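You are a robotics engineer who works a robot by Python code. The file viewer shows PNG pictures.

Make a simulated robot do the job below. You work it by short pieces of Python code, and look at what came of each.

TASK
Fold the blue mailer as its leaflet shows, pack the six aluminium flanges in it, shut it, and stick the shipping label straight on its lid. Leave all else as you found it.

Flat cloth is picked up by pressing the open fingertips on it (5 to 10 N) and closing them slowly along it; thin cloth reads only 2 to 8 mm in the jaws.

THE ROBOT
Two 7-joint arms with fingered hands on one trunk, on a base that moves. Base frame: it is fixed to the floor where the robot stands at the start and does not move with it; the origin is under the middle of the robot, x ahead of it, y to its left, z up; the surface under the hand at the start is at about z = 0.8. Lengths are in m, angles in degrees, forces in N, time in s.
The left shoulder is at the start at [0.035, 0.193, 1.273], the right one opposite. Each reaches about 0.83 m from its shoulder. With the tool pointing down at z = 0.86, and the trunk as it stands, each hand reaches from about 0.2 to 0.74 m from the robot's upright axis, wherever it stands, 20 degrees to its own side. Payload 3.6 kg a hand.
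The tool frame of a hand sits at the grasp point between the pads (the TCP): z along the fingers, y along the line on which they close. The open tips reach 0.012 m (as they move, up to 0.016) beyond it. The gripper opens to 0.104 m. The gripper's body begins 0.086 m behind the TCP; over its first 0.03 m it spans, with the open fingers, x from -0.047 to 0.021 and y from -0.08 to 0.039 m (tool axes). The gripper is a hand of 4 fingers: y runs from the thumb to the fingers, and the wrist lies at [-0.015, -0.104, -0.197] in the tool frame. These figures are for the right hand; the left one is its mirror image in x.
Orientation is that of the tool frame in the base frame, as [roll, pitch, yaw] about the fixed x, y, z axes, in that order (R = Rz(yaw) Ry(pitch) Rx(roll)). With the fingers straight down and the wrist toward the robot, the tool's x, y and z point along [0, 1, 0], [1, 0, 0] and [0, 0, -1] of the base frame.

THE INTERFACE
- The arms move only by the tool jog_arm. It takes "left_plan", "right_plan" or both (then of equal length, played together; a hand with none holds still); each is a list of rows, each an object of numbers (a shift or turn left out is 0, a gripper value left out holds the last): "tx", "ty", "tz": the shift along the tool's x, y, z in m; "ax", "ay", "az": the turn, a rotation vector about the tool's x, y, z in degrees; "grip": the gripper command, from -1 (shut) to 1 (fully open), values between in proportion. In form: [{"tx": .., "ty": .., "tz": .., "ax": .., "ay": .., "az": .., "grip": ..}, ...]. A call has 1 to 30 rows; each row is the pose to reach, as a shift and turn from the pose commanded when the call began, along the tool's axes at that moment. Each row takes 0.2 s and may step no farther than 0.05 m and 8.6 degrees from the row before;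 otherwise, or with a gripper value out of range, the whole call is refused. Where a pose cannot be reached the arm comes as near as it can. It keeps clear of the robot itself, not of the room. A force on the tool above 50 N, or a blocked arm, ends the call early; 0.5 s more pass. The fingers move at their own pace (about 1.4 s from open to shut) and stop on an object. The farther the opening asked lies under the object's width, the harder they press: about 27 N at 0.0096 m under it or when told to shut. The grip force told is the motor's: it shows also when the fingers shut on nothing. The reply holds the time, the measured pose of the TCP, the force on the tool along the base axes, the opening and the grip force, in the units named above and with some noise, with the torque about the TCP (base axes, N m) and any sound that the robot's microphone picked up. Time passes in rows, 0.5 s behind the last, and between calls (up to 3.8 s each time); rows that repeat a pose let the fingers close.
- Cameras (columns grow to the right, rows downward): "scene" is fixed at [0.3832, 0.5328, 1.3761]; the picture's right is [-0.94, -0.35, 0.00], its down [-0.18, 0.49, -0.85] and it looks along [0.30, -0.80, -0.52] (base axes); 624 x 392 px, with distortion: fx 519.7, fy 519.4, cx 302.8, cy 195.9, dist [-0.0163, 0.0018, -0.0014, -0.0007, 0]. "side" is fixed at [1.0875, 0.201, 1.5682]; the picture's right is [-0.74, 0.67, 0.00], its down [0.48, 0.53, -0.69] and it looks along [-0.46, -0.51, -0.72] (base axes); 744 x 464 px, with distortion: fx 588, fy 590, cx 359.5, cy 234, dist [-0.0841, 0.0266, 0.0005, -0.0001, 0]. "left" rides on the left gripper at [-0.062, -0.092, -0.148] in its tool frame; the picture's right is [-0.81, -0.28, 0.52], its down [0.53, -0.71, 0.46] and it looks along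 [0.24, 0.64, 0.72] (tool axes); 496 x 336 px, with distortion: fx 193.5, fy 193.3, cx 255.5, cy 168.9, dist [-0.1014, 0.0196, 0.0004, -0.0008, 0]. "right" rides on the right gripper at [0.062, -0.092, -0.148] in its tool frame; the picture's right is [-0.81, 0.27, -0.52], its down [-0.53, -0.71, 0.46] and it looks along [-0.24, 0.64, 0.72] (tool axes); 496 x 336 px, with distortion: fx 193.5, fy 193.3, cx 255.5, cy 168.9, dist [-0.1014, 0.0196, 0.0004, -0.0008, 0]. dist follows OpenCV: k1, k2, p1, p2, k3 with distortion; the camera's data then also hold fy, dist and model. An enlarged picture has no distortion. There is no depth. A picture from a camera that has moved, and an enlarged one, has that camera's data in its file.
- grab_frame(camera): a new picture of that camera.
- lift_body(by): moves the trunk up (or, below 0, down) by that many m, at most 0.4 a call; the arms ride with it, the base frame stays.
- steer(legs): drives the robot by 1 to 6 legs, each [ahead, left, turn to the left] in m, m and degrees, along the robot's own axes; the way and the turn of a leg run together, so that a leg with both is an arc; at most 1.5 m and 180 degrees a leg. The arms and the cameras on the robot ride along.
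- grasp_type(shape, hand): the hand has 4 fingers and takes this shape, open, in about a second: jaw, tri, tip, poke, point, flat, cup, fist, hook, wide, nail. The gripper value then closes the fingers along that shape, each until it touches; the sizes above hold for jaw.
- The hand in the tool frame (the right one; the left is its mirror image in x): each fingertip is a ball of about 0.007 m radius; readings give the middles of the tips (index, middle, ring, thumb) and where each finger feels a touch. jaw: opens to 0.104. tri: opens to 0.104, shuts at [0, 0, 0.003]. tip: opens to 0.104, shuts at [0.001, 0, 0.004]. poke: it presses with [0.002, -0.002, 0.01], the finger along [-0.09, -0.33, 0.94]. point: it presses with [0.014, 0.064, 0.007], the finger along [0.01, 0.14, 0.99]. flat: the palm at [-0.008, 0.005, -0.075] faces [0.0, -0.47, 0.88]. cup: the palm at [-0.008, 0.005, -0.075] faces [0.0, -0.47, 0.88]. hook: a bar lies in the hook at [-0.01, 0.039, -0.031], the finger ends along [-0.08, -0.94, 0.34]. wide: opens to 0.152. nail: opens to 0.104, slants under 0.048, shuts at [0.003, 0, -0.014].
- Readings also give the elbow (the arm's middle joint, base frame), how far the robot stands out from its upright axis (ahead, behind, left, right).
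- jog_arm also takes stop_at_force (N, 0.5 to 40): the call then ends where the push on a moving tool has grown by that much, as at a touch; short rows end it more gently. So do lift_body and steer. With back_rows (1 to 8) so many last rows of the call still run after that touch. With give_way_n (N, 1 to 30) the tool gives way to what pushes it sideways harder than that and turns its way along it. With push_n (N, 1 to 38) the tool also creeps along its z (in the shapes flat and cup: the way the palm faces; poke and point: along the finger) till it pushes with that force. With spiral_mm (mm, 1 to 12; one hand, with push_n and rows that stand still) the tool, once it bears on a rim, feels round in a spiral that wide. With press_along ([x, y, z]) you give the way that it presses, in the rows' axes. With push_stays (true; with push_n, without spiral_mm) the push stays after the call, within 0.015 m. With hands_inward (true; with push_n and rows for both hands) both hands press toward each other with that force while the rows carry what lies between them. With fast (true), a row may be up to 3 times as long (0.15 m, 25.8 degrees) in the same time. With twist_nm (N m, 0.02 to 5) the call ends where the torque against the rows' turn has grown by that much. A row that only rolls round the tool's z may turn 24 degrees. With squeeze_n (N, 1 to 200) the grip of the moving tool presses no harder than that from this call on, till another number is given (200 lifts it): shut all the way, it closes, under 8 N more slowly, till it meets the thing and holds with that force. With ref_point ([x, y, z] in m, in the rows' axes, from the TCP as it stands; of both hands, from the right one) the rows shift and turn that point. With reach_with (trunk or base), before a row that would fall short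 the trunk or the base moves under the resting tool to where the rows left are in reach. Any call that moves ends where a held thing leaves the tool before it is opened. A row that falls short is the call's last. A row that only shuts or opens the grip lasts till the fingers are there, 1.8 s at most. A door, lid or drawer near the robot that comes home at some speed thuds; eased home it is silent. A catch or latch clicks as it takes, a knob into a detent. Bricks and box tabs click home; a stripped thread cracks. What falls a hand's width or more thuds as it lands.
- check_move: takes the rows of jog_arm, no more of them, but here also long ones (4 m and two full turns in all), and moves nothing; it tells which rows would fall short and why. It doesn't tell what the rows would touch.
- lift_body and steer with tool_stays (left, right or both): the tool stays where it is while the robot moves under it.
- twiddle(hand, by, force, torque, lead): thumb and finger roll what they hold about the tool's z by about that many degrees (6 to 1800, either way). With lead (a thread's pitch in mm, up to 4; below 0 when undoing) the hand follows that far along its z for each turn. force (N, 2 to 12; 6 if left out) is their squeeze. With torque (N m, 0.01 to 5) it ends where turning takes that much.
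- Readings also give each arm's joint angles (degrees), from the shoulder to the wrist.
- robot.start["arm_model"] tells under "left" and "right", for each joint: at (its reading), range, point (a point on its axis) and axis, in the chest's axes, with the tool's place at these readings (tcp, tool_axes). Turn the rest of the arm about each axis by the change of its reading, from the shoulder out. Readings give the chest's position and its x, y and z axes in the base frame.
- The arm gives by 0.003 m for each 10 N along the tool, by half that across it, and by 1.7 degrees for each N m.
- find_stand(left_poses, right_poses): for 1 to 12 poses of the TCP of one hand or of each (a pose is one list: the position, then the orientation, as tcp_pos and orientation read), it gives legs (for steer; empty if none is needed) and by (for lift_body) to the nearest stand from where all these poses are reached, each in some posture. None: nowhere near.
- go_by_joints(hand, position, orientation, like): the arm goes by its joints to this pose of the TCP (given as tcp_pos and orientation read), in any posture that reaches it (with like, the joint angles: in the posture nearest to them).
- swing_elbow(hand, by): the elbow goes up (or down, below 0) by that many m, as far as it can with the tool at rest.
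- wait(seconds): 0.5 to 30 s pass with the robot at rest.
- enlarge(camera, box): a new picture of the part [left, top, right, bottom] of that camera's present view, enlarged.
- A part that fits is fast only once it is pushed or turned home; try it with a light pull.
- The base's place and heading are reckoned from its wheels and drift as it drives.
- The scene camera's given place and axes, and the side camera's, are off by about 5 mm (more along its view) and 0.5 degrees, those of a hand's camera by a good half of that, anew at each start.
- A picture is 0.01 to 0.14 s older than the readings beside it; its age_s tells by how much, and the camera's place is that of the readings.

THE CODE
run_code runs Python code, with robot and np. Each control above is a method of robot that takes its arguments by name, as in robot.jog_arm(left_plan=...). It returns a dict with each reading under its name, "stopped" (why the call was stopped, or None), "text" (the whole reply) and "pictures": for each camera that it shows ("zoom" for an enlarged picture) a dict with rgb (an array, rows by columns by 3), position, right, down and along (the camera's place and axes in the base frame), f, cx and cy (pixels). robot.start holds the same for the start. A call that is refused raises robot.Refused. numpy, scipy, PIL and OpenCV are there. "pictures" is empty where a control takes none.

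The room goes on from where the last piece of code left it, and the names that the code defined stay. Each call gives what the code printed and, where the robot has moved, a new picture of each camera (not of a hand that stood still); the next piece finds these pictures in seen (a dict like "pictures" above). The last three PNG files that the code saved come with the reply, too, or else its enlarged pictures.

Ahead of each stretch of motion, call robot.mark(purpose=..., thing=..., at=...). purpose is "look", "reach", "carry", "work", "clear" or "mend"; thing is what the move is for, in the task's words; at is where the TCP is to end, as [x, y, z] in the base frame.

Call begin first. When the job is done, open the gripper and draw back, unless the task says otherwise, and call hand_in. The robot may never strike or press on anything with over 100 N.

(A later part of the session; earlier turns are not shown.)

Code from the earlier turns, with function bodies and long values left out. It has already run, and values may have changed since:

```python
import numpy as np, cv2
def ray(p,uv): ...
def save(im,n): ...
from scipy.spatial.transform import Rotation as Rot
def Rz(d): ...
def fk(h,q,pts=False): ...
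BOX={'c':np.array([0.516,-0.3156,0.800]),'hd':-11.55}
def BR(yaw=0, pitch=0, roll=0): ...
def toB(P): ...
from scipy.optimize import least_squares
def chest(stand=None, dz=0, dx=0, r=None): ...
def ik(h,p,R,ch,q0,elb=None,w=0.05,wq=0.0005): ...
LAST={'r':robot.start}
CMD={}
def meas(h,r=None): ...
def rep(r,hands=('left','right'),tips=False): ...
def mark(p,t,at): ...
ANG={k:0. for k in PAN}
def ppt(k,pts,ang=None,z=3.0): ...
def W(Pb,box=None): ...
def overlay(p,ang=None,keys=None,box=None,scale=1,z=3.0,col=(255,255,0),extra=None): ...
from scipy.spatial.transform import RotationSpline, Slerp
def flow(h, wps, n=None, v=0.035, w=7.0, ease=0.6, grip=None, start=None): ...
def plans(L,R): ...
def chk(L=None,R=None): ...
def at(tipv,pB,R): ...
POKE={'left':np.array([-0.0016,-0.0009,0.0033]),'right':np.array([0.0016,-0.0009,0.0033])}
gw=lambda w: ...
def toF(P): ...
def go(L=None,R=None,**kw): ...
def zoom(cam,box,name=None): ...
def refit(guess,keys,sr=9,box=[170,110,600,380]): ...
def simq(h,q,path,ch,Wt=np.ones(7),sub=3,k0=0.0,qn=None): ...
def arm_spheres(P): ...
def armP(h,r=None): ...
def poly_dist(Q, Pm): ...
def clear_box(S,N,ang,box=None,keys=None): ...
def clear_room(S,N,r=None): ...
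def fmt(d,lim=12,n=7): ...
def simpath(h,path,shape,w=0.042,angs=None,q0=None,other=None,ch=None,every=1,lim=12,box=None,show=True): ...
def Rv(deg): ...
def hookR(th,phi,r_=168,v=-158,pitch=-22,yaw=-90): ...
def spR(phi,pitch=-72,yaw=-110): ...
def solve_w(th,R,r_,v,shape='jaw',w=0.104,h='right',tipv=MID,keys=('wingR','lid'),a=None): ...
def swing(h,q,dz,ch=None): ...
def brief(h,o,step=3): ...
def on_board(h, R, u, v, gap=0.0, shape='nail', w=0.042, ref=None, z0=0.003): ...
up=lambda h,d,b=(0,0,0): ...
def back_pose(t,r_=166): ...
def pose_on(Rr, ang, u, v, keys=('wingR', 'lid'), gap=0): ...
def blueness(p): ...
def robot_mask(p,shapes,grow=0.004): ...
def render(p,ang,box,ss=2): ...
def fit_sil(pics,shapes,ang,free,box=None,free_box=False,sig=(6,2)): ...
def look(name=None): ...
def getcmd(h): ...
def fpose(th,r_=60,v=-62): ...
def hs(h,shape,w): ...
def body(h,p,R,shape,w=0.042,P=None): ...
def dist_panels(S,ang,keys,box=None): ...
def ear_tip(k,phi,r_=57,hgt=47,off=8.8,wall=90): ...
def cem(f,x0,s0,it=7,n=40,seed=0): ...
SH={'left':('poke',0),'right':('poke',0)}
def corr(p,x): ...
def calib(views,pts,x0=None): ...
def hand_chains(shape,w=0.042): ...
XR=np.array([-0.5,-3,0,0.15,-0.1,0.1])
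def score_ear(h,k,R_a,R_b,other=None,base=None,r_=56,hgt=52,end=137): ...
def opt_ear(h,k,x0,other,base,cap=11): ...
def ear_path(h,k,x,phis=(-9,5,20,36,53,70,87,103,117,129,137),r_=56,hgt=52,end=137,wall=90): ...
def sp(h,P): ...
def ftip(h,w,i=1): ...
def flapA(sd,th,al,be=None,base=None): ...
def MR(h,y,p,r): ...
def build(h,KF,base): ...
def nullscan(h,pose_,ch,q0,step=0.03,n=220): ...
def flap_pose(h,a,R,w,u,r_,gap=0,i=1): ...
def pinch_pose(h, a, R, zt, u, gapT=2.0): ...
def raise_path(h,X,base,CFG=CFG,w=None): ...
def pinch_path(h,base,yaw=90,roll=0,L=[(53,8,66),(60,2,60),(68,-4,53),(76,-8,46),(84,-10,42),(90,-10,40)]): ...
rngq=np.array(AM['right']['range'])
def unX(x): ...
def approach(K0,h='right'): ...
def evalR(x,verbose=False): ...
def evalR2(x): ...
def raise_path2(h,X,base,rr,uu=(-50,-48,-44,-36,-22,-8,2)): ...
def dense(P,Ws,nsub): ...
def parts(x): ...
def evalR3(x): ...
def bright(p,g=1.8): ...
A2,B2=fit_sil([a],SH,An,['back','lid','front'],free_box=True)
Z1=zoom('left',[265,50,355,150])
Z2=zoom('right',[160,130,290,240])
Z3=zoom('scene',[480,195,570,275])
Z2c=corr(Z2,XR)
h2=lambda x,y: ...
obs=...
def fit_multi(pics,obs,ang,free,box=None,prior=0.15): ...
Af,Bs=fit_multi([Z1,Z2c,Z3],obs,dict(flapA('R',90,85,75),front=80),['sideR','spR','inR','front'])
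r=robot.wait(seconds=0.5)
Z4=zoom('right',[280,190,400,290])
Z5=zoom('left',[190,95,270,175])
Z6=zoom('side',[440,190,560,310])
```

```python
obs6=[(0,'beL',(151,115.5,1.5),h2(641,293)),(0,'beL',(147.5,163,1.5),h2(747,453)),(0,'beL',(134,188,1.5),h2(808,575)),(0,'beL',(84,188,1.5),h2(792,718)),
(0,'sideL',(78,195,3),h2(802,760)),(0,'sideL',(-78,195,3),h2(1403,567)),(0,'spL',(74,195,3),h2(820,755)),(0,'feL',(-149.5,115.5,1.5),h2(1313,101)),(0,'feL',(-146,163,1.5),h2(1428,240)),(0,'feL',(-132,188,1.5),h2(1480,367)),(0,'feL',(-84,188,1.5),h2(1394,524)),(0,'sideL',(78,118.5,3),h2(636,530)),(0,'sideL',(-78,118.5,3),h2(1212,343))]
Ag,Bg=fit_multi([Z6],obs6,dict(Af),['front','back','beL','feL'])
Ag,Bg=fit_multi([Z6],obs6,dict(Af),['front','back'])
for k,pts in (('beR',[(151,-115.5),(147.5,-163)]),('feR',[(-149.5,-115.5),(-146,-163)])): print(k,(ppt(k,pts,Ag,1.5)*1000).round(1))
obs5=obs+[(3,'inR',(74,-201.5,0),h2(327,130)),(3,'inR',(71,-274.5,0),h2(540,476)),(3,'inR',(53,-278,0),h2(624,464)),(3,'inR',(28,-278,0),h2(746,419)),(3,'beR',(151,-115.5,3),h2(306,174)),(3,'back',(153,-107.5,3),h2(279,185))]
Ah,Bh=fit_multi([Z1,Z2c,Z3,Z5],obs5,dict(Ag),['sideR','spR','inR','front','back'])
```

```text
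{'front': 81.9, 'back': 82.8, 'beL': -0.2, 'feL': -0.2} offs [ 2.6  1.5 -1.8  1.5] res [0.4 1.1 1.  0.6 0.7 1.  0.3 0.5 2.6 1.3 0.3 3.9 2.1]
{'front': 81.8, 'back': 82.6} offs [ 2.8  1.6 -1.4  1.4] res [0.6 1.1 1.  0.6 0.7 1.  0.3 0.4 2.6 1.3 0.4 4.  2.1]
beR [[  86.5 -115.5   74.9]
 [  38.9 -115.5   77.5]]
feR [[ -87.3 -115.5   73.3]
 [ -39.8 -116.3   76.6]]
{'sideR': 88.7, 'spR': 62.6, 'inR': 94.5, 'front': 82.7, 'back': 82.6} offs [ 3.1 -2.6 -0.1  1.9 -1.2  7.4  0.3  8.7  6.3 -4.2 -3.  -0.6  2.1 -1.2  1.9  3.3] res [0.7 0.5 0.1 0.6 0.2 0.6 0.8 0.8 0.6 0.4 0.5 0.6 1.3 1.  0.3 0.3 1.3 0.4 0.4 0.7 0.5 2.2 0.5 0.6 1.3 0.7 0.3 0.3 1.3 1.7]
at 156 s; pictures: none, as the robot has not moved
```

```python
ANG.update(sideR=88.7,spR=62,inR=95,front=82,back=82.6,lid=0)
BOX['c']=BOX['c']+Rz(BOX['hd'])@np.array([0.0015,0.001,0])
ch=chest(r=LAST['r']); SR=body('right',*meas('right'),'jaw',0.028,armP('right'))
for bk in (82.6,87,90): print(bk,fmt({k:v for k,v in clear_box(*SR,dict(ANG,back=bk),keys=['lid','wingR','back']).items()},30))
RL=CMD['left'][1]; M=Rz(BOX['hd']).T@RL
def ypr(R):
    s=least_squares(lambda x:Rot.from_matrix(BR(*x).T@R).as_rotvec(),[-60,0,0]); return s.x
print(ypr(RL),(toB(CMD['left'][0])*1000).round(0), 'robot in box',toB([0.1046,-0.1186,0]))
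for o_ in [(-75,10,0),(-90,15,10),(-100,20,15),(-90,30,15),(-110,25,10)]:
  for v in (-0.022,0.03):
    Rf=BR(*o_); Pf=flow('left',[at(POKE['left'],(-0.03,0.02,0.095),Rf),at(POKE['left'],(-0.10,v,0.09),Rf),at(POKE['left'],(-0.099,v,0.065),Rf),at(POKE['left'],(-0.086,v,0.065),Rf)])
    t=robot.check_move(**plans(Pf,None))['text'].split('\n')[0]
    o=simq('left',LAST['r']['left_joint angles'],Pf,ch); S,N=body('left',*Pf[-1][:2],'poke',0,o[-1][1]); d=clear_box(S,N,dict(ANG,front=90),keys=['front','lid','wingL','feL'])
    D=(np.linalg.norm(S[:,None,:3]-SR[0][None,:,:3],axis=2)-S[:,None,3]-SR[0][None,:,3]).min()
    print(o_,v,o[-1][0].round(0),fmt(d,12,4),'other',round(D*1000),t[:150])
```

```text
82.6 
87 wingR/wrist:26 wingR/flange:29
90 wingR/wrist:16 wingR/flange:19
[-71.9575   6.4825  -4.2271] [14. 33. 42.] robot in box [-0.2754  0.0243 -0.8   ]
(-75, 10, 0) -0.022 [  63.   34. -104.  131.   18.  -44.   27.] front/index2:-0 front/index1:6 other 31 every row is in reach
(-75, 10, 0) 0.03 [  66.   44. -106.  134.   21.  -37.   23.] front/index2:-0 front/index1:6 other 68 every row is in reach
(-90, 15, 10) -0.022 [  64.   36. -106.  130.   19.  -33.   11.] front/index2:1 front/index1:9 other 40 every row is in reach
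(-90, 15, 10) 0.03 [  68.   47. -110.  133.   22.  -26.    6.] front/index2:1 front/index1:9 other 74 every row is in reach
(-100, 20, 15) -0.022 [  66.   38. -109.  127.   27.  -20.   -5.] front/index2:1 front/index1:10 front/thumb3:11 front/thumb2:11 other 46 every row is in reach
(-100, 20, 15) 0.03 [  73.   47. -116.  129.   31.  -12.   -9.] front/index2:1 front/index1:10 front/thumb3:11 front/thumb2:11 other 80 every row is in reach
(-90, 30, 15) -0.022 [ 47.  45. -95. 125.  16. -12.  -2.] front/index2:1 front/index1:10 other 51 every row is in reach
(-90, 30, 15) 0.03 [  53.   54. -101.  126.   19.   -3.   -3.] front/index2:1 front/index1:10 other 89 every row is in reach
(-110, 25, 10) -0.022 [  93.   24. -135.  118.   59.    7.  -20.] front/index2:1 front/thumb3:3 front/thumb2:3 front/index1:8 other 45 every row is in reach
(-110, 25, 10) 0.03 [ 100.   28. -146.  119.   54.   17.  -16.] front/index2:1 front/thumb3:3 front/thumb2:3 front/index1:8 other 79 every row is in reach
at 156 s; pictures: scene, side
```

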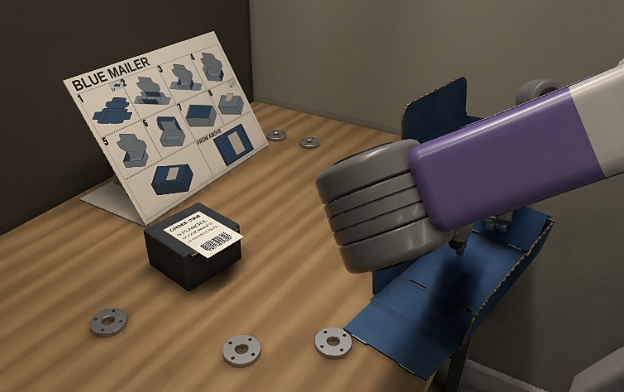

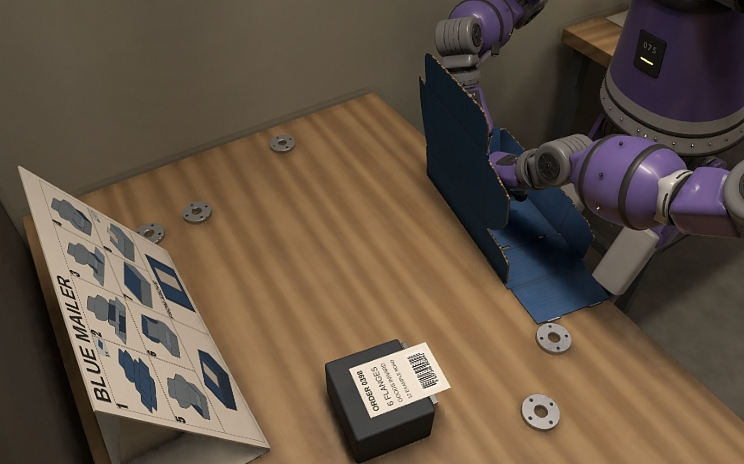

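```python
Rf=BR(-85,14,8)
Pf=flow('left',[at(POKE['left'],(-0.015,0.015,0.088),BR(-78,10,2)),at(POKE['left'],(-0.075,-0.008,0.096),Rf),at(POKE['left'],(-0.101,-0.022,0.084),Rf),at(POKE['left'],(-0.100,-0.024,0.066),Rf)])
Pf+=flow('left',[at(POKE['left'],(-0.0852,-0.024,0.066),Rf)],n=3,start=Pf[-1][:2]); Pf+=[Pf[-1]]
simpath('left',Pf,'poke',0,other=SR,lim=9);
print(getcmd('right'))
Rr=[(CMD['right'][0]+np.array([0,0,0.001]),CMD['right'][1],gw(0.036))]*len(Pf)
mark('mend','mailer front wall',Pf[-1][0])
r=go(Pf,Rr)
a,b=look(); A2,B2=fit_sil([a],SH,ANG,['back','front'],free_box=True)
save(overlay(a,A2,box=B2),'a.png'); Z3=zoom('scene',[450,190,580,330]); save(bright(Z3,2.2)['rgb'],'b.png')
```

```text
0 [  80   36 -109  119   45  -28   15] e0 elb [-164  474  346] 
1 [  79   38 -106  125   40  -32   16] e0 elb [-168  479  344] 
2 [  75   39 -105  131   31  -35   17] e0 elb [-181  484  328] 
3 [  68   39 -105  136   21  -38   17] e0 elb [-198  484  305] 
4 [  62   36 -105  136   14  -42   19] e0 elb [-213  474  279] front/index2:9
5 [  60   36 -106  133   12  -39   18] e0 elb [-218  472  272] front/index2:5
6 [  61   36 -106  132   13  -39   18] e0 elb [-216  471  274] front/index2:1
7 [  62   35 -106  131   14  -38   18] e0 elb [-212  470  277] front/index2:-6 front/index1:6
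8 [  63   35 -106  131   15  -38   18] e0 elb [-209  469  279] front/index2:-8 front/index1:6
9 [  63   35 -106  131   15  -38   18] e0 elb [-209  469  279] front/index2:-8 front/index1:6
[-1.933  -1.0676 -3.1721]
t 159.4 stopped: None
  left tcpB [-83.7 -23.9  69.5] F [0.2 0.6 0.7] w 0.0 ff 0.0 elbowB [-0.106  0.409  0.28 ] q [  63   35 -106  131   16  -38   18]
    tipsB [[-86.4, -24.0, 66.9], [-83.0, -8.7, 115.2], [-68.3, -2.2, 125.6], [-96.2, -12.5, 106.8]]
  right tcpB [  -6.8 -111.5   40. ] F [0.3 0.  1.3] w 0.0332 ff 0.1 elbowB [-0.231 -0.343  0.216] q [  -2   35   -7  130 -128   84  130]
    tipsB [[-10.8, -89.0, 32.5], [4.0, -88.9, 32.5], [21.1, -88.6, 36.1], [-8.7, -131.7, 40.6]]
   | right_touch: [[0.0054, 0.019, 0.0071], -, -, [0.0008, -0.0141, 0.0009]]
   | left joints allow a turn about the tool's z of: [60.0, -40.0]
   | right joints allow a turn about the tool's z of: [40.0, -180.0]
sil {'back': 82.2, 'front': 92.3} box [-180.7   40.9    0. ] -12.35
at 159 s; pictures: scene, right, left, side, a.png, b.png
```

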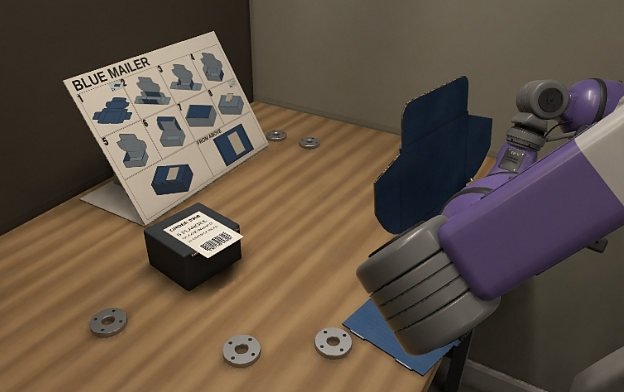

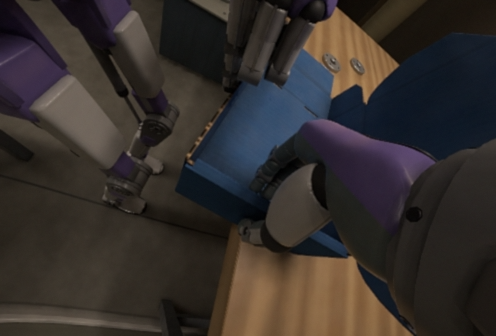

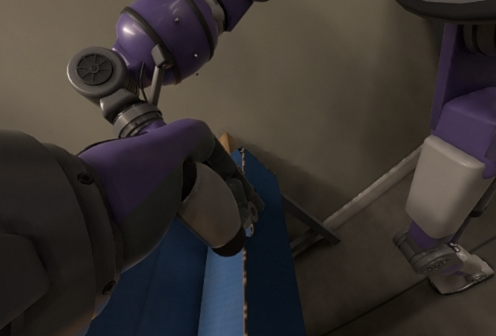

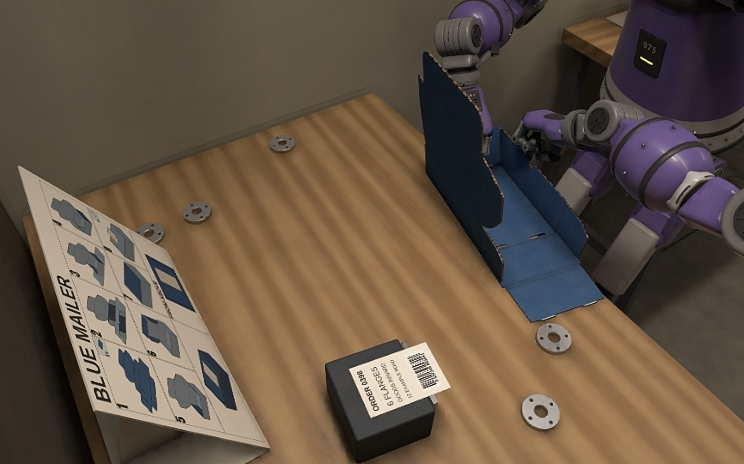

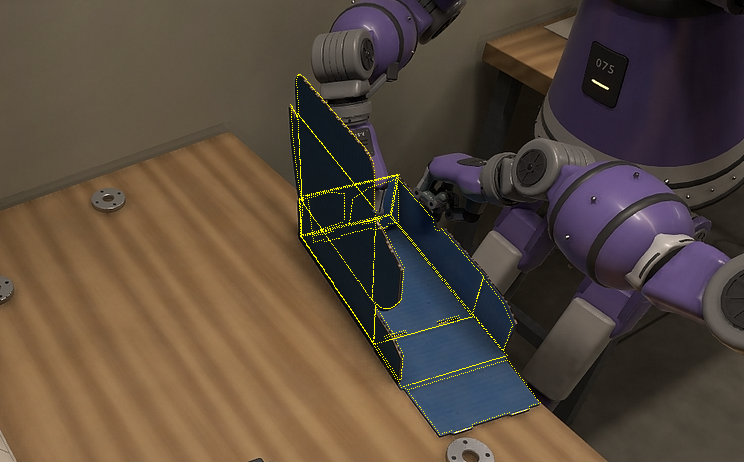

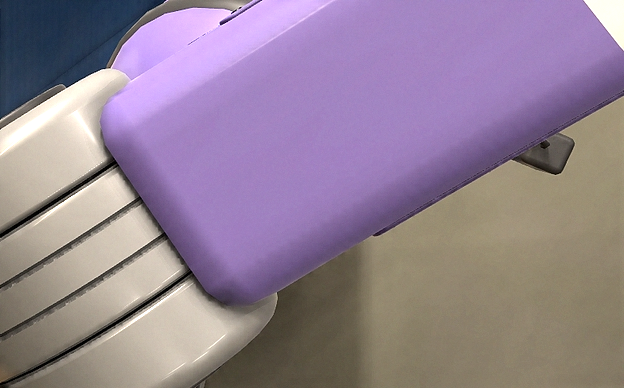

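```python
Zr=corr(zoom('right',[160,130,290,240]),XR)
Z,bx=refit(B2,['sideL','spL','inL'],sr=6,box=[400,170,680,345]); 
BOX.update(B2); ANG.update(front=88,spR=57,inR=92)
save(overlay(Z,box=bx),'a.png'); save(cv2.resize(bright(Zr,2.2)['rgb'],None,fx=1.5,fy=1.5),'b.png')
ch=chest(r=LAST['r']); SR=body('right',*meas('right'),'jaw',0.033,armP('right'))
Rw=BR(-100,35,-8)
pl=CMD['left']
Pw=flow('left',[(pl[0]+Rz(BOX['hd'])@np.array([-0.008,0.005,0.025]),pl[1]),at(POKE['left'],(-0.07,0.07,0.12),BR(-88,20,4)),at(POKE['left'],(0.02,0.195,0.135),BR(-94,30,-3)),at(POKE['left'],(0.085,0.212,0.13),BR(-98,34,-6)),at(POKE['left'],(0.122,0.185,0.127),Rw),at(POKE['left'],(0.115,0.14,0.125),Rw)],v=0.04)
Pw+=flow('left',[at(POKE['left'],(0.084,0.138,0.125),Rw)],n=4,start=Pw[-1][:2]); Pw+=[Pw[-1]]
simpath('left',Pw,'poke',0,other=SR,lim=20,angs=[ANG]*(len(Pw)-4)+[dict(ANG,back=90)]*4); chk(Pw);
```

```text
fit: in FIX [-176.    40.6    0. ] hd -11.59 51 0.96
0 [  64   36 -105  135   16  -41   18] e0 elb [-208  473  284] front/index2:6
1 [  67   40 -106  138   19  -38   17] e0 elb [-206  488  300] front/index2:20
2 [  74   47 -110  138   27  -28   13] e0 elb [-205  519  339] 
3 [  92   51 -124  136   41  -11    3] e0 elb [-196  540  401] 
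4 [ 114   45 -147  130   48   11    2] e12 elb [-166  520  479] 
5 [ 124   43 -147  125   34   28   18] e97 elb [-165  512  523] 
6 [ 123   46 -147  113   18   41   34] e79 elb [-172  522  514] 
7 [ 116   44 -147   98   13   54   42] e25 elb [-163  515  488] 
8 [ 110   37 -146   81   13   67   45] e0 elb [-141  486  464] wingL/ring1:14 wingL/ring0:14 wingL/middle0:18 wingL/middle1:18
9 [ 105   30 -144   66   15   77   48] e0 elb [-124  452  441] wingL/middle0:12 wingL/middle1:12 wingL/index1:18 wingL/index0:18
10 [ 101   24 -142   56   16   82   51] e0 elb [-112  417  423] wingL/index1:15 wingL/index0:15
11 [ 102   22 -142   59   17   79   52] e0 elb [-109  409  425] wingL/index1:15 wingL/index0:15
12 [ 103   22 -141   64   17   74   51] e0 elb [-108  408  430] wingL/index1:8 wingL/index0:8 wingL/palm:12 wingL/index2:12 wingL/thumb3:15 wingL/thumb2:16 wingL/middle0:19
13 [ 103   23 -141   66   17   73   51] e0 elb [-109  413  433] wingL/index1:2 wingL/index0:2 wingL/index2:6 wingL/palm:7 wingL/thumb3:9 wingL/thumb2:10 wingL/middle0:13
14 [ 104   24 -142   69   17   71   50] e0 elb [-111  419  437] wingL/index2:13 wingL/index1:14 wingL/index0:14 wingL/thumb3:19 wingL/thumb2:19
15 [ 105   25 -142   72   16   70   49] e0 elb [-112  425  441] wingL/index2:4 wingL/index1:5 wingL/index0:5 wingL/thumb3:9 wingL/thumb2:9 wingL/palm:12 wingL/middle0:16
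16 [ 105   26 -142   74   16   69   49] e0 elb [-114  429  443] wingL/index2:-2 wingL/index1:-1 wingL/index0:-1 wingL/thumb3:3 wingL/thumb2:3 wingL/palm:6 wingL/middle0:10
17 [ 105   26 -142   74   16   69   49] e0 elb [-114  429  443] wingL/index2:-2 wingL/index1:-1 wingL/index0:-1 wingL/thumb3:3 wingL/thumb2:3 wingL/palm:6 wingL/middle0:10
CHECK: every row is in reach
left fingertips at the last pose, as now bent (base frame): [[0.48, -0.152, 0.927], [0.512, -0.137, 0.964], [0.53, -0.141, 0.968], [0.497, -0.131, 0.962]]
at 159 s; pictures: scene, side, a.png, b.png
```

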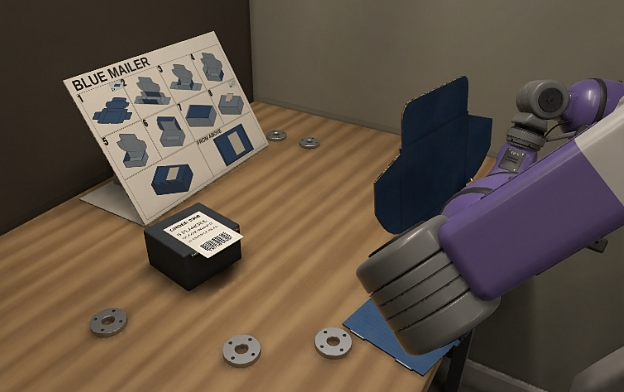

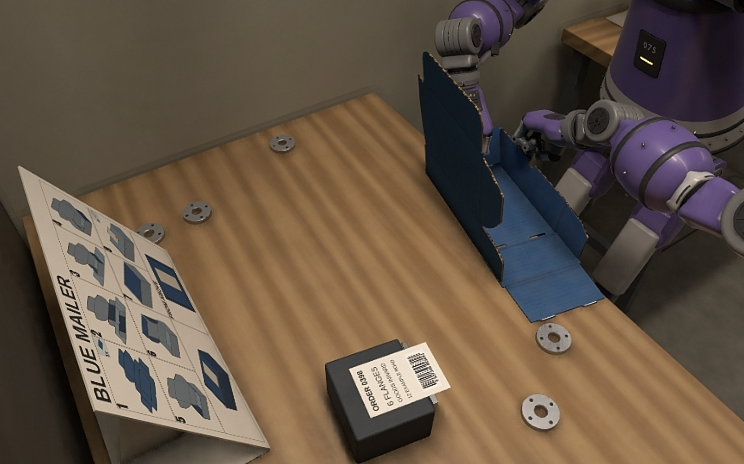

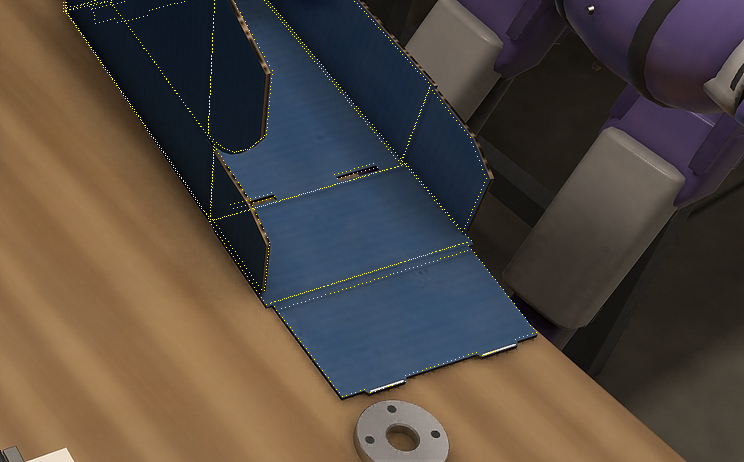

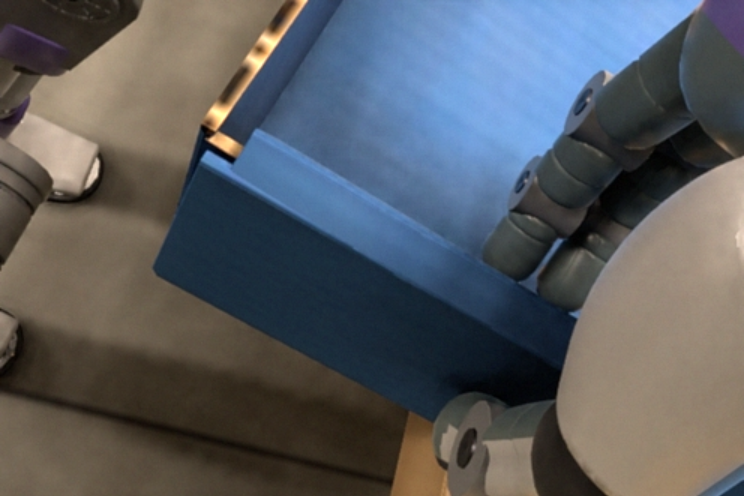

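```python
BOX.update(bx)
def wingpath(o_,v=0.148,z=0.13):
    Rw=BR(*o_); sl=Slerp([0,1],Rot.from_matrix([pl[1],Rw])); S_=lambda t: sl(t).as_matrix()
    Pw=flow('left',[(pl[0]+Rz(BOX['hd'])@np.array([-0.008,0.005,0.025]),pl[1]),at(POKE['left'],(-0.065,0.07,0.12),S_(0.3)),at(POKE['left'],(0.015,0.195,0.135),S_(0.7)),at(POKE['left'],(0.08,0.215,0.135),S_(0.9)),at(POKE['left'],(0.12,0.19,z),Rw),at(POKE['left'],(0.114,v+0.002,z),Rw)],v=0.04)
    Pw+=flow('left',[at(POKE['left'],(0.085,v,z),Rw)],n=4,start=Pw[-1][:2]); return Pw+[Pw[-1]]
for o_ in [(-40,20,-25),(-55,22,-25),(-65,20,-25),(-70,25,-18)]:
    Pw=wingpath(o_); print(o_,len(Pw)); simpath('left',Pw,'poke',0,other=SR,lim=14,angs=[ANG]*(len(Pw)-4)+[dict(ANG,back=90)]*4,every=3)
```

```text
(-40, 20, -25) 18
0 [  64   36 -105  135   16  -41   18] e0 elb [-208  473  284] front/index2:10
3 [  72   55 -105  139   28  -25   19] e0 elb [-237  553  353] 
6 [ 124   59 -147  128   52   14   18] e79 elb [-223  570  502] 
9 [ 118   51 -147  105   39   27   55] e19 elb [-190  544  490] 
12 [ 109   46 -136  105   47   17   52] e0 elb [-169  522  461] wingL/thumb3:-6 wingL/thumb2:-4 wingL/index2:12
15 [ 107   50 -134  110   47   14   49] e0 elb [-184  538  454] wingL/thumb3:-8 wingL/thumb2:-5 wingL/index2:6 wingL/index1:11 wingL/middle2:14
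17 [ 107   51 -134  111   47   13   48] e0 elb [-187  542  452] wingL/thumb3:-8 wingL/index2:-0 wingL/thumb2:0 wingL/index1:5 wingL/middle2:9 wingL/palm:12
(-55, 22, -25) 18
0 [  64   36 -105  135   16  -41   18] e0 elb [-208  473  284] front/index2:10
3 [  79   54 -110  138   35  -22   14] e0 elb [-220  547  367] 
6 [ 130   51 -147  126   39   23   30] e124 elb [-199  545  532] 
9 [ 116   45 -147   94   24   42   65] e9 elb [-167  520  485] 
12 [ 111   38 -142   93   29   35   67] e0 elb [-143  488  470] wingL/thumb3:1 wingL/thumb2:1 wingL/index2:12
15 [ 111   41 -142   99   29   32   64] e0 elb [-152  502  471] wingL/thumb3:-2 wingL/thumb2:-1 wingL/index2:5 wingL/index1:12
17 [ 111   42 -142  100   29   31   64] e0 elb [-155  506  471] wingL/thumb3:-5 wingL/thumb2:-2 wingL/index2:-0 wingL/index1:6
(-65, 20, -25) 18
0 [  64   36 -105  135   16  -41   18] e0 elb [-208  473  284] front/index2:10
3 [  83   52 -114  137   40  -21   10] e0 elb [-208  541  377] 
6 [ 133   46 -147  125   35   27   35] e140 elb [-183  524  551] 
9 [ 115   40 -147   87   17   49   70] e8 elb [-149  498  486] 
12 [ 112   32 -143   85   21   45   74] e0 elb [-126  460  474] wingL/thumb3:6 wingL/thumb2:6 wingL/index2:12
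15 [ 113   35 -144   92   20   41   72] e0 elb [-134  474  478] wingL/thumb3:2 wingL/thumb2:2 wingL/index2:5 wingL/index1:13
17 [ 113   36 -144   93   20   41   71] e0 elb [-136  477  478] wingL/thumb3:-2 wingL/thumb2:-1 wingL/index2:-1 wingL/index1:7
(-70, 25, -18) 18
0 [  64   36 -105  135   16  -41   18] e0 elb [-208  473  284] front/index2:10
3 [  83   53 -114  137   38  -20   10] e0 elb [-210  543  376] 
6 [ 131   48 -147  124   33   26   31] e127 elb [-189  534  539] 
9 [ 115   42 -147   89   18   49   61] e3 elb [-155  506  483] 
12 [ 111   34 -142   87   23   45   63] e0 elb [-131  470  470] wingL/thumb3:5 wingL/thumb2:5 wingL/index2:11 wingL/index1:13
15 [ 112   37 -143   93   22   41   61] e0 elb [-140  484  473] wingL/thumb3:1 wingL/thumb2:2 wingL/index2:5 wingL/index1:10
17 [ 112   38 -143   95   22   40   60] e0 elb [-142  487  474] wingL/thumb3:-3 wingL/index2:-1 wingL/thumb2:-0 wingL/index1:4 wingL/index0:11 wingL/palm:13
at 159 s; pictures: none, as the robot has not moved
```

```python
for o_ in [(-70,25,-18),(-30,15,-35),(0,10,-45)]:
    pn=at(POKE['left'],(0.085,0.155,0.135),BR(*o_))
    S,N=body('left',pn[0],pn[1],'poke',0); print(o_,fmt(clear_box(S,N,dict(ANG,back=90),keys=['wingL','beL','lid']),14))
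    for x in nullscan('left',pn,ch,[30,50,-50,110,30,-20,20])[::12]: print('    ',x[1].round(0).astype(int),x[2].round(0),round(x[3]))
print(toF(armP('left')[1]))
```

```text
(-70, 25, -18) wingL/index2:-1 wingL/thumb3:2 wingL/index1:4 wingL/thumb2:7 wingL/index0:11
     [  94   50 -112   95  163  -40  -90] [-184.  531.  412.] 1
     [  85   51 -100   95  152  -43  -82] [-197.  536.  389.] 12
     [ 76  52 -88  95 141 -46 -74] [-210.  538.  364.] 23
     [ 67  51 -74  95 132 -51 -68] [-224.  535.  338.] 32
     [ 57  48 -60  95 122 -56 -63] [-239.  527.  310.] 42
     [ 49  44 -47  95 113 -63 -58] [-253.  513.  279.] 49
     [ 42  38 -35  95 105 -71 -55] [-266.  491.  251.] 44
     [ 37  30 -23  95  96 -81 -54] [-278.  458.  222.] 34
     [ 34  20 -11  95  87 -92 -53] [-287.  416.  199.] 23
     [  33   10   -1   95   78 -102  -55] [-289.  368.  185.] 13
     [  33    0    9   95   67 -113  -58] [-286.  319.  181.] 2
(-30, 15, -35) wingL/thumb3:-1 wingL/index2:0 wingL/thumb2:4 wingL/index1:8
     [  91   59 -113  110  163  -11  -63] [-223.  564.  412.] 1
     [  86   60 -107  110  149  -12  -50] [-230.  567.  401.] 15
     [  80   60 -100  110  135  -14  -38] [-239.  569.  389.] 29
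     [ 72  61 -90 110 123 -17 -28] [-250.  570.  372.] 34
     [ 63  60 -77 110 113 -22 -21] [-263.  569.  352.] 34
     [ 52  58 -64 110 105 -27 -16] [-278.  564.  327.] 34
     [ 42  54 -50 110  98 -35 -13] [-295.  554.  299.] 34
     [ 33  49 -37 110  92 -43 -12] [-313.  538.  269.] 34
     [ 26  41 -25 110  86 -53 -12] [-331.  508.  235.] 34
     [ 22  30 -14 110  79 -65 -14] [-346.  467.  203.] 34
     [ 20  19  -4 110  73 -77 -17] [-355.  415.  178.] 34
     [ 20   7   5 110  65 -88 -22] [-355.  358.  165.] 27
     [ 22  -4  14 110  57 -99 -28] [-347.  300.  164.] 16
     [  25  -14   23  110   48 -108  -35] [-332.  248.  174.] 7
(0, 10, -45) wingL/index2:0 wingL/thumb3:0 wingL/index1:4 wingL/thumb2:8 wingL/middle2:11 wingL/middle1:12
     [ 100   57 -134  123  -49  -27  171] [-215.  563.  432.] 1
     [  91   61 -122  123  -42  -22  160] [-235.  573.  412.] 12
     [  82   63 -111  123  -33  -19  149] [-251.  579.  394.] 21
     [  74   64 -101  123  -24  -17  137] [-265.  581.  379.] 21
     [ 65  65 -91 123 -13 -16 124] [-277.  583.  366.] 21
     [ 58  64 -83 123  -2 -15 111] [-288.  582.  354.] 21
     [ 51  64 -74 123   9 -15  98] [-299.  581.  341.] 21
     [ 43  63 -65 123  20 -16  85] [-310.  579.  328.] 21
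     [ 36  61 -56 123  30 -18  71] [-323.  574.  313.] 21
     [ 29  58 -47 123  40 -21  59] [-339.  567.  295.] 21
     [ 22  53 -38 123  47 -25  47] [-356.  555.  274.] 21
     [ 15  46 -27 123  54 -32  36] [-378.  532.  246.] 21
     [ 10  37 -17 123  57 -41  25] [-401.  496.  215.] 21
     [  7  25  -8 123  57 -52  16] [-420.  446.  187.] 21
     [  6  13   0 123  56 -63   7] [-429.  387.  167.] 21
     [  7   0   8 123  52 -74  -2] [-428.  323.  159.] 21
     [  9 -12  16 123  48 -84 -10] [-415.  260.  163.] 11
[-0.4046  0.3164  0.4713]
at 159 s; pictures: none, as the robot has not moved
```

```python
def jpath(h,qa,qb,shape,w,ang,other=None,n=8,lim=30):
    for s in np.linspace(0,1,n+1):
        q=np.array(qa)+(np.array(qb)-np.array(qa))*s; a,b_,P,_=fk(h,q,True); p=ch[1]@a+ch[0]; R=ch[1]@b_; Pw=P@ch[1].T+ch[0]; S,N=body(h,p,R,shape,w,Pw); d=clear_box(S,N,ang); d.update(clear_room(S,N))
        if other is not None: d[('other','')]=(np.linalg.norm(S[:,None,:3]-other[0][None,:,:3],axis=2)-S[:,None,3]-other[0][None,:,3]).min()*1000
        print(q.round(0).astype(int),(toB(p)*1000).round(0),'elb',(toF(Pw[3])*1000).round(0),fmt(d,lim,4))
qa=np.array(LAST['r']['left_joint angles'])
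Rw=BR(-25,14,-40)
for dz in (-0.03,-0.06,-0.09):
    qs=swing('left',qa,dz); Pw=wingpath((-25,14,-40),0.156,0.135); o=simq('left',qs,Pw,ch); Q=np.array([x[0] for x in o])
    print(dz,qs.round(0),(toF(o[0][1][3])*1000).round(0),Q[-1].round(0),'mg',np.minimum(Q-rngq[:,0],rngq[:,1]-Q).min().round(0),'err',max(x[2] for x in o).round(3))
pb=at(POKE['left'],(0.05,0.225,0.135),Rw)
qb=ik('left',pb[0],pb[1],ch,[25,40,-25,115,70,-45,0],wq=0.002)[0]
jpath('left',qa,qb,'poke',0,ANG,SR)
```

```text
-0.03 [ 52.  37. -94. 131.  23. -42.   3.] [-248.  481.  255.] [ 76.  61. -96. 110. 141. -13. -40.] mg 4.0 err 0.0
-0.06 [ 37.  36. -79. 131.  30. -47. -13.] [-300.  478.  224.] [ 57.  60. -72. 110. 115. -22. -19.] mg 4.0 err 0.0
-0.09 [ 20.  31. -61. 131.  35. -56. -31.] [-369.  457.  193.] [ 33.  50. -39. 110.  95. -39. -10.] mg 4.0 err 0.0
[  63   35 -106  131   16  -38   18] [-89. -20.  69.] elb [-207.  467.  280.] front/index2:2 front/index1:9 front/middle2:17 front/middle1:17
[ 57  36 -94 128  26 -41  13] [-55. -14.  73.] elb [-226.  473.  266.] front/index2:14 front/thumb3:14 front/thumb2:14 other/:15
[ 51  38 -82 126  36 -43   8] [-26.   2.  76.] elb [-247.  480.  255.] other/:23
[ 45  39 -70 123  47 -46   3] [-2. 25. 79.] elb [-268.  487.  247.] 
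[ 38  40 -58 120  57 -48  -2] [18. 55. 84.] elb [-290.  496.  241.] lid/ring1:19 lid/ring0:19 lid/palm:19 wingL/palm:27
[ 32  41 -46 118  67 -50  -6] [33. 90. 91.] elb [-312.  505.  238.] wingL/palm:1 wingL/ring0:2 lid/ring0:2 lid/ring1:2
[ 26  43 -34 115  77 -53 -11] [ 43. 131. 101.] elb [-335.  514.  238.] wingL/ring0:-9 wingL/ring1:-8 wingL/palm:-6 wingL/middle0:-1
[ 20  44 -21 112  88 -55 -16] [ 50. 177. 116.] elb [-358.  524.  241.] wingL/middle0:-0 wingL/middle1:-0 wingL/index1:8 wingL/index0:8
[ 13  45  -9 110  98 -57 -21] [ 52. 228. 137.] elb [-381.  534.  247.]
at 159 s; pictures: none, as the robot has not moved
```

```python
Pw=wingpath((-28,14,-42),0.155,0.135)
qs=swing('left',qa,-0.08)
simpath('left',Pw,'poke',0,other=SR,lim=14,q0=qs,angs=[ANG]*(len(Pw)-4)+[dict(ANG,back=90)]*4,every=2)
mark('mend','mailer back wall',Pw[-1][0])
r=robot.swing_elbow(hand='left',by=-0.08); rep(r,['left'])
t=robot.check_move(**plans(Pw,None))['text']; print(t.split('\n')[0])
if 'every row' in t:
    r=go(L=Pw); rep(r,['right'],True)
    a,b=look(); A2,B2=fit_sil([a],SH,dict(ANG,back=89),['back','lid','front'],free_box=True)
    save(overlay(a,A2,box=B2),'a.png'); save(cv2.resize(bright(zoom('right',[160,130,290,240]),2.2)['rgb'],None,fx=1.5,fy=1.5),'b.png')
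```

```text
0 [ 26  34 -67 135  33 -55 -22] e0 elb [-342  467  204] front/index2:11
2 [ 26  42 -61 139  42 -51 -18] e0 elb [-344  504  228] 
4 [ 29  56 -53 136  67 -39 -21] e0 elb [-340  562  288] 
6 [ 29  67 -45 124 106 -35 -40] e0 elb [-346  594  337] 
8 [ 35  61 -42 108 117 -43 -38] e0 elb [-323  577  318] 
10 [ 44  52 -46  96 115 -45 -28] e0 elb [-283  545  295] 
12 [ 45  49 -50 100 109 -40 -20] e0 elb [-276  535  288] wingL/thumb3:5 wingL/thumb2:5 wingL/index2:12
14 [ 43  51 -50 103 109 -38 -19] e0 elb [-285  543  291] wingL/thumb3:5 wingL/thumb2:5
16 [ 42  53 -50 106 108 -36 -19] e0 elb [-294  551  295] wingL/index2:0 wingL/thumb3:3 wingL/thumb2:4 wingL/index1:9
17 [ 42  53 -50 106 108 -36 -19] e0 elb [-294  551  295] wingL/index2:0 wingL/thumb3:3 wingL/thumb2:4 wingL/index1:9
t 161.0 stopped: None
  left tcpB [-87.7 -20.2  69.5] F [-1.1 -0.9 -0.4] w 0.0 ff 0.0 elbowB [-0.243  0.383  0.202] q [ 27  33 -68 131  33 -52 -24]
   | left_touch: [[0.0039, 0.0014, 0.0039], -, -, -]
   | right_touch: [[0.0055, 0.0183, 0.0068], -, -, [-0.0007, -0.0124, 0.0013]]
every row is in reach
t 165.0 stopped: None
  left tcpB [ 86.6 156.4 139.4] F [-0.   0.6  0.4] w 0.0 ff 0.0 elbowB [-0.221  0.472  0.291] q [ 41  53 -48 107 105 -38 -16]
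    tipsB [[86.4, 152.4, 139.0], [94.8, 194.9, 167.2], [102.2, 211.9, 162.5], [87.2, 181.5, 171.8]]
   | right_touch: [[0.0061, 0.0186, 0.0071], [-0.0107, 0.0196, 0.0078], -, [0.0008, -0.0131, 0.0006]]
   | left joints allow a turn about the tool's z of: [160.0, -10.0]
   (resync left )
t 165.0 stopped: None
  right tcpB [ -10.6 -107.    40.2] F [-0.4 -1.4  0.5] w 0.0334 ff 0.1 elbowB [-0.236 -0.337  0.217] q [  -2   36   -7  130 -128   84  130]
    tipsB [[-16.7, -84.4, 32.7], [0.4, -83.7, 32.1], [17.0, -83.8, 36.3], [-11.4, -126.8, 41.9]]
   | right_touch: [[0.0061, 0.0186, 0.0071], [-0.0107, 0.0196, 0.0078], -, [0.0008, -0.0131, 0.0006]]
   | left joints allow a turn about the tool's z of: [160.0, -10.0]
sil {'back': 89.1, 'lid': -1.9, 'front': 90.6} box [-180.3   41.     0. ] -12.2
at 165 s; pictures: scene, left, side, a.png, b.png
```

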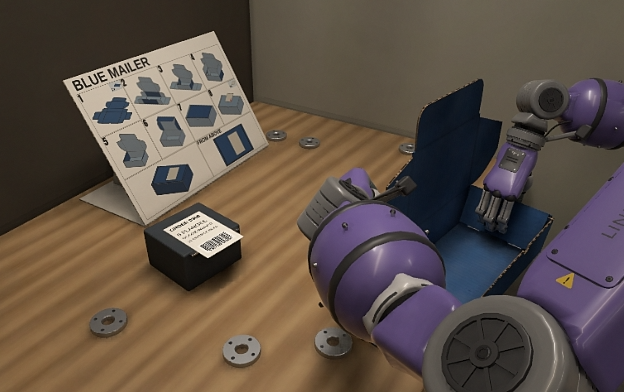

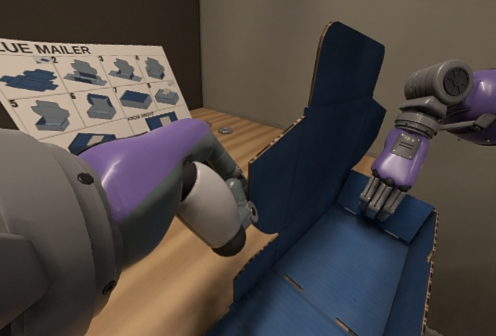

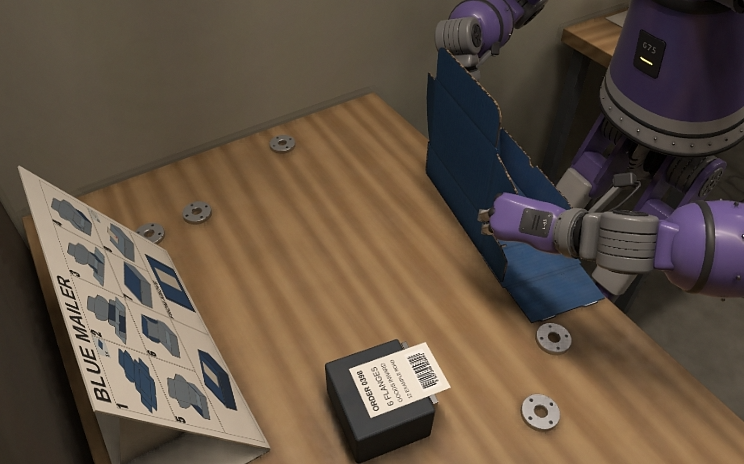

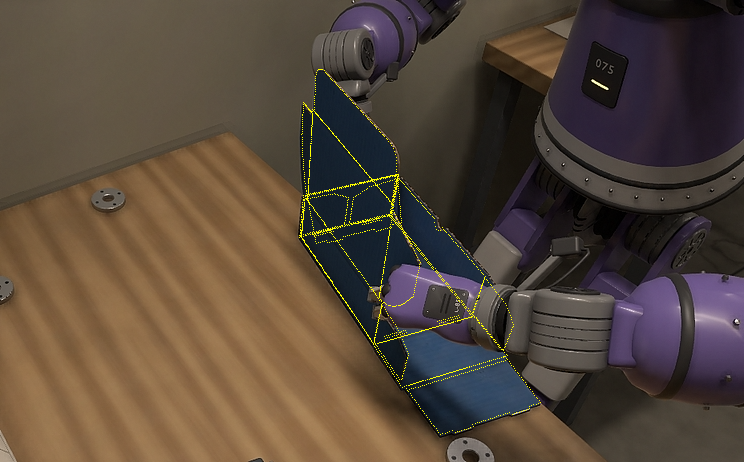

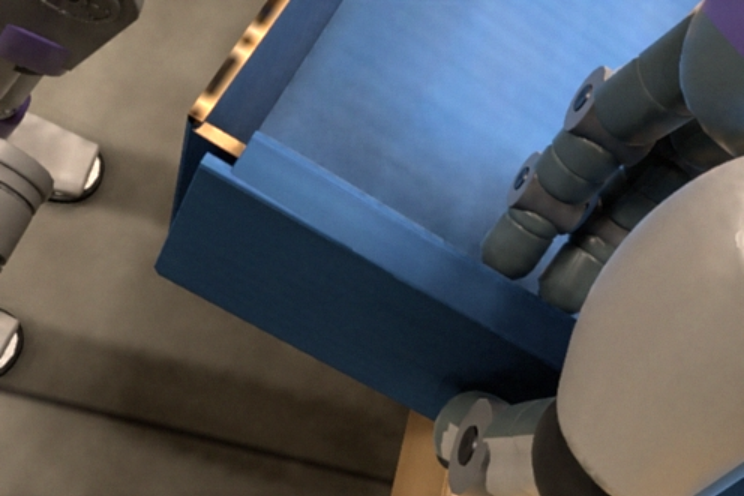

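```python
print(getcmd('right')); pc,Rc=CMD['right']; ev_=Rz(BOX['hd'])@np.array([0,1.,0])
Pe_=[(pc-ev_*0.009*s+np.array([0,0,0.001*s]),Rc,gw(w)) for s,w in [(0.2,0.029),(0.4,0.024),(0.6,0.019),(0.8,0.014),(1,0.008),(1,0.0),(1,0.0)]]
mark('work','mailer right inner panel',Pe_[-1][0])
r=go(R=Pe_,squeeze_n=18); SH['right']=('jaw',r['right_grip_width'])
Z1=zoom('left',[335,160,445,255]); Z3=zoom('scene',[455,185,565,275]); Z2=zoom('right',[160,130,290,240])
for Z,n,g in ((Z1,'a.png',2.4),(Z2,'b.png',2.2),(Z3,'c.png',2.2)): save(cv2.resize(bright(Z,g)['rgb'],None,fx=1.6,fy=1.6,interpolation=cv2.INTER_CUBIC),n)
```

```text
[0.7369 0.5859 0.016 ]
t 167.1 stopped: None
  right tcpB [ -10.6 -114.7   42. ] F [ 0.6 -0.9  0.6] w 0.0135 ff 18.6 elbowB [-0.239 -0.342  0.222] q [  -3   36   -6  130 -127   84  129]
    tipsB [[-16.8, -102.3, 36.5], [-0.1, -102.8, 37.4], [17.8, -102.2, 39.7], [-11.8, -121.1, 41.9]]
   | left_mean force: [0.15, -0.06, -0.27]
   | left_touch: [[-0.0065, -0.0065, 0.0041], -, -, [-0.0069, -0.0152, -0.0217]]
   | right_mean force: [-0.08, -0.58, 0.1]
   | right_touch: [[0.0062, 0.0085, 0.0045], [-0.0102, 0.0086, 0.004], [-0.0283, 0.0078, 0.0008], [0.0015, -0.002, 0.0001]]
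   | right joints allow a turn about the tool's z of: [40.0, -260.0]
at 167 s; pictures: scene, right, side, a.png, b.png, c.png
```

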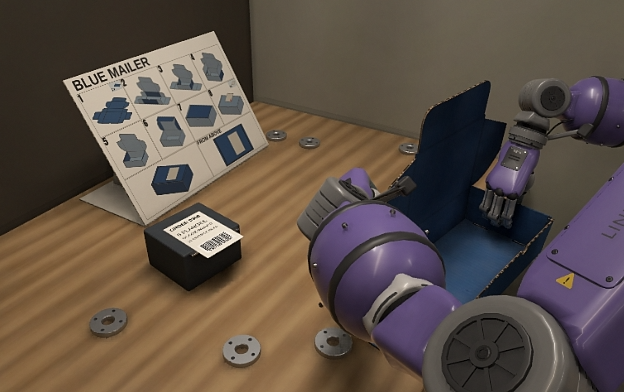

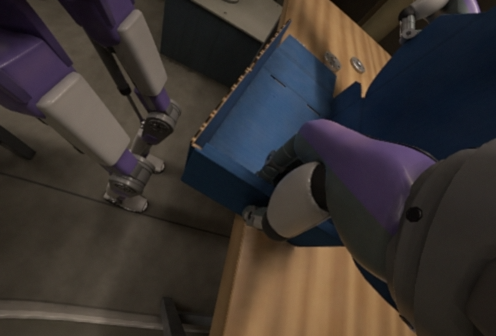

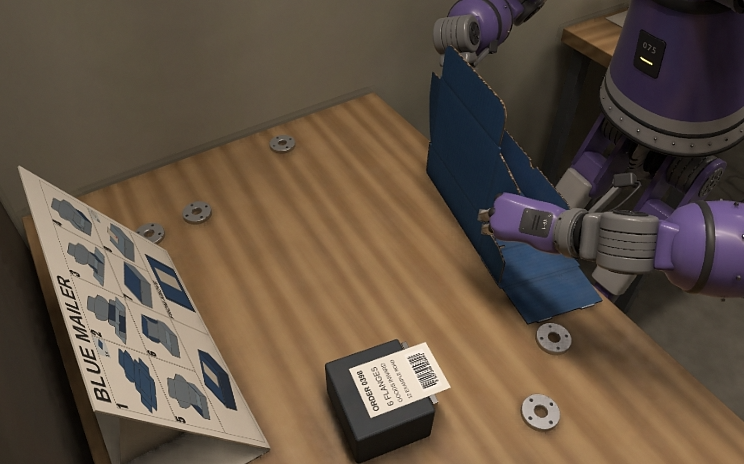

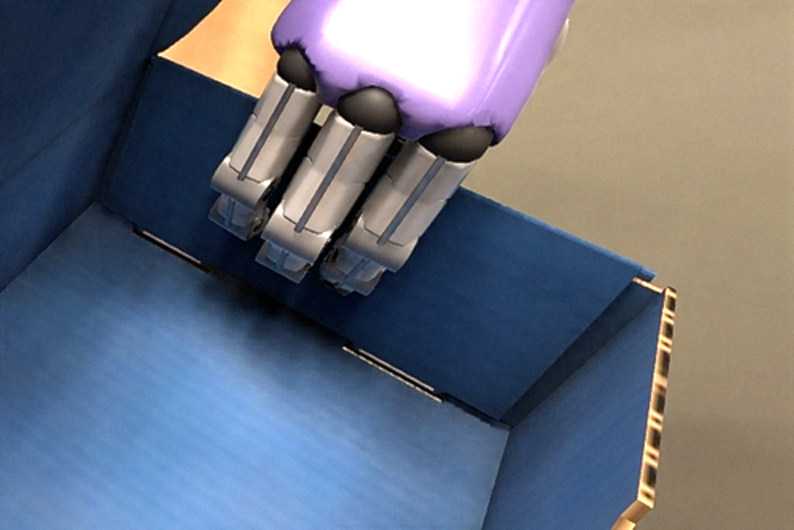

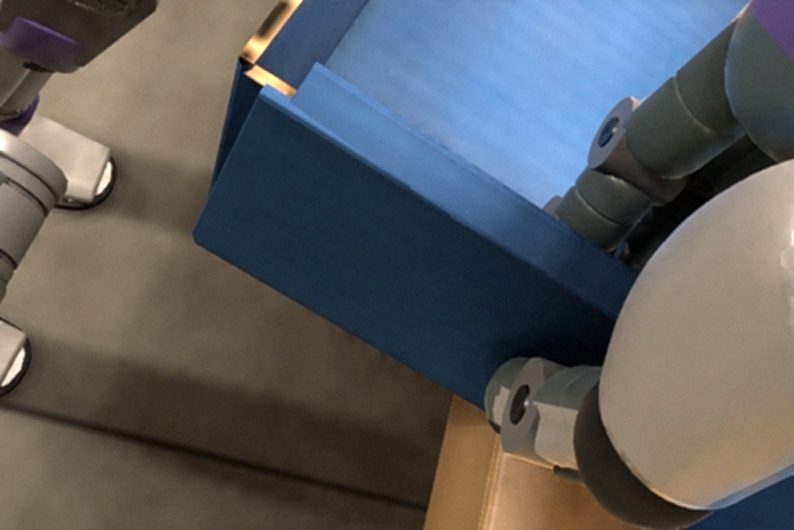

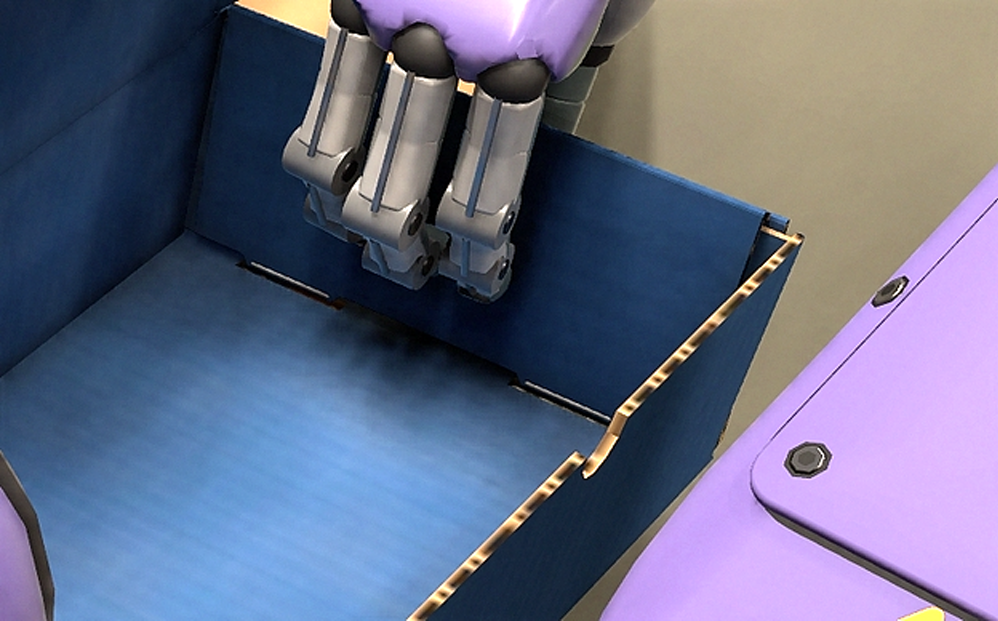

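```python
print(r['text'])
Za=zoom('left',[378,215,428,248]); Zb=zoom('scene',[455,222,555,262]); Zc=zoom('left',[335,190,385,230])
for Z,n,g in ((Za,'a.png',2.6),(Zb,'b.png',2.6),(Zc,'c.png',3)): save(cv2.resize(bright(Z,g)['rgb'],None,fx=2,fy=2,interpolation=cv2.INTER_CUBIC),n)
```

```text
t: 167.1
left_tcp_pos: [0.4938, -0.1337, 0.9395]
left_orientation: [162.0, 40.1, 28.1]
left_contact_force: [0.6, 0.7, -0.3]
left_mean force: [0.15, -0.06, -0.27]
left_ft_torque: [-0.03, 0.0, 0.0]
left_grip_width: 0.0
left_finger_force: 0.0
left_shape: poke
left_fingertips: [[-0.0028, -0.0011, 0.0026], [0.0087, -0.0041, -0.0472], [0.0253, -0.0068, -0.0563], [-0.0078, -0.0041, -0.041]]
left_touch: [[-0.0065, -0.0065, 0.0041], -, -, [-0.0069, -0.0152, -0.0217]]
left_joint angles: [40.9, 52.7, -48.1, 106.8, 105.4, -37.8, -16.2]
left_elbow: [0.3248, 0.2733, 1.0907]
right_tcp_pos: [0.3029, -0.3495, 0.842]
right_orientation: [-170.1, 0.1, 156.7]
right_contact_force: [0.2, -1.0, 0.6]
right_mean force: [-0.08, -0.58, 0.1]
right_ft_torque: [0.03, 0.01, 0.06]
right_grip_width: 0.0135
right_finger_force: 18.6
right_shape: jaw
right_fingertips: [[0.0065, 0.013, 0.0033], [-0.0102, 0.0128, 0.0025], [-0.0281, 0.0135, 0.0], [0.001, -0.0063, 0.0012]]
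right_touch: [[0.0062, 0.0085, 0.0045], [-0.0102, 0.0086, 0.004], [-0.0283, 0.0078, 0.0008], [0.0015, -0.002, 0.0001]]
right_joint angles: [-3.4, 36.4, -5.8, 130.0, -126.8, 83.5, 129.2]
right_elbow: [0.0066, -0.4763, 1.0219]
right joints allow a turn about the tool's z of: [40.0, -260.0]
trunk travel left (down, up): [-0.495, 0.041]
robot x, y, heading: [0.1046, -0.1185, -11.8]
stands out: [0.461, 0.26, 0.506, 0.45]
chest position: [0.1214, -0.1198, 1.2775]
chest axes: [[0.9398, -0.1942, -0.2812], [0.2023, 0.9793, 0.0], [0.2754, -0.0569, 0.9597]]
at 167 s; pictures: a.png, b.png, c.png
```

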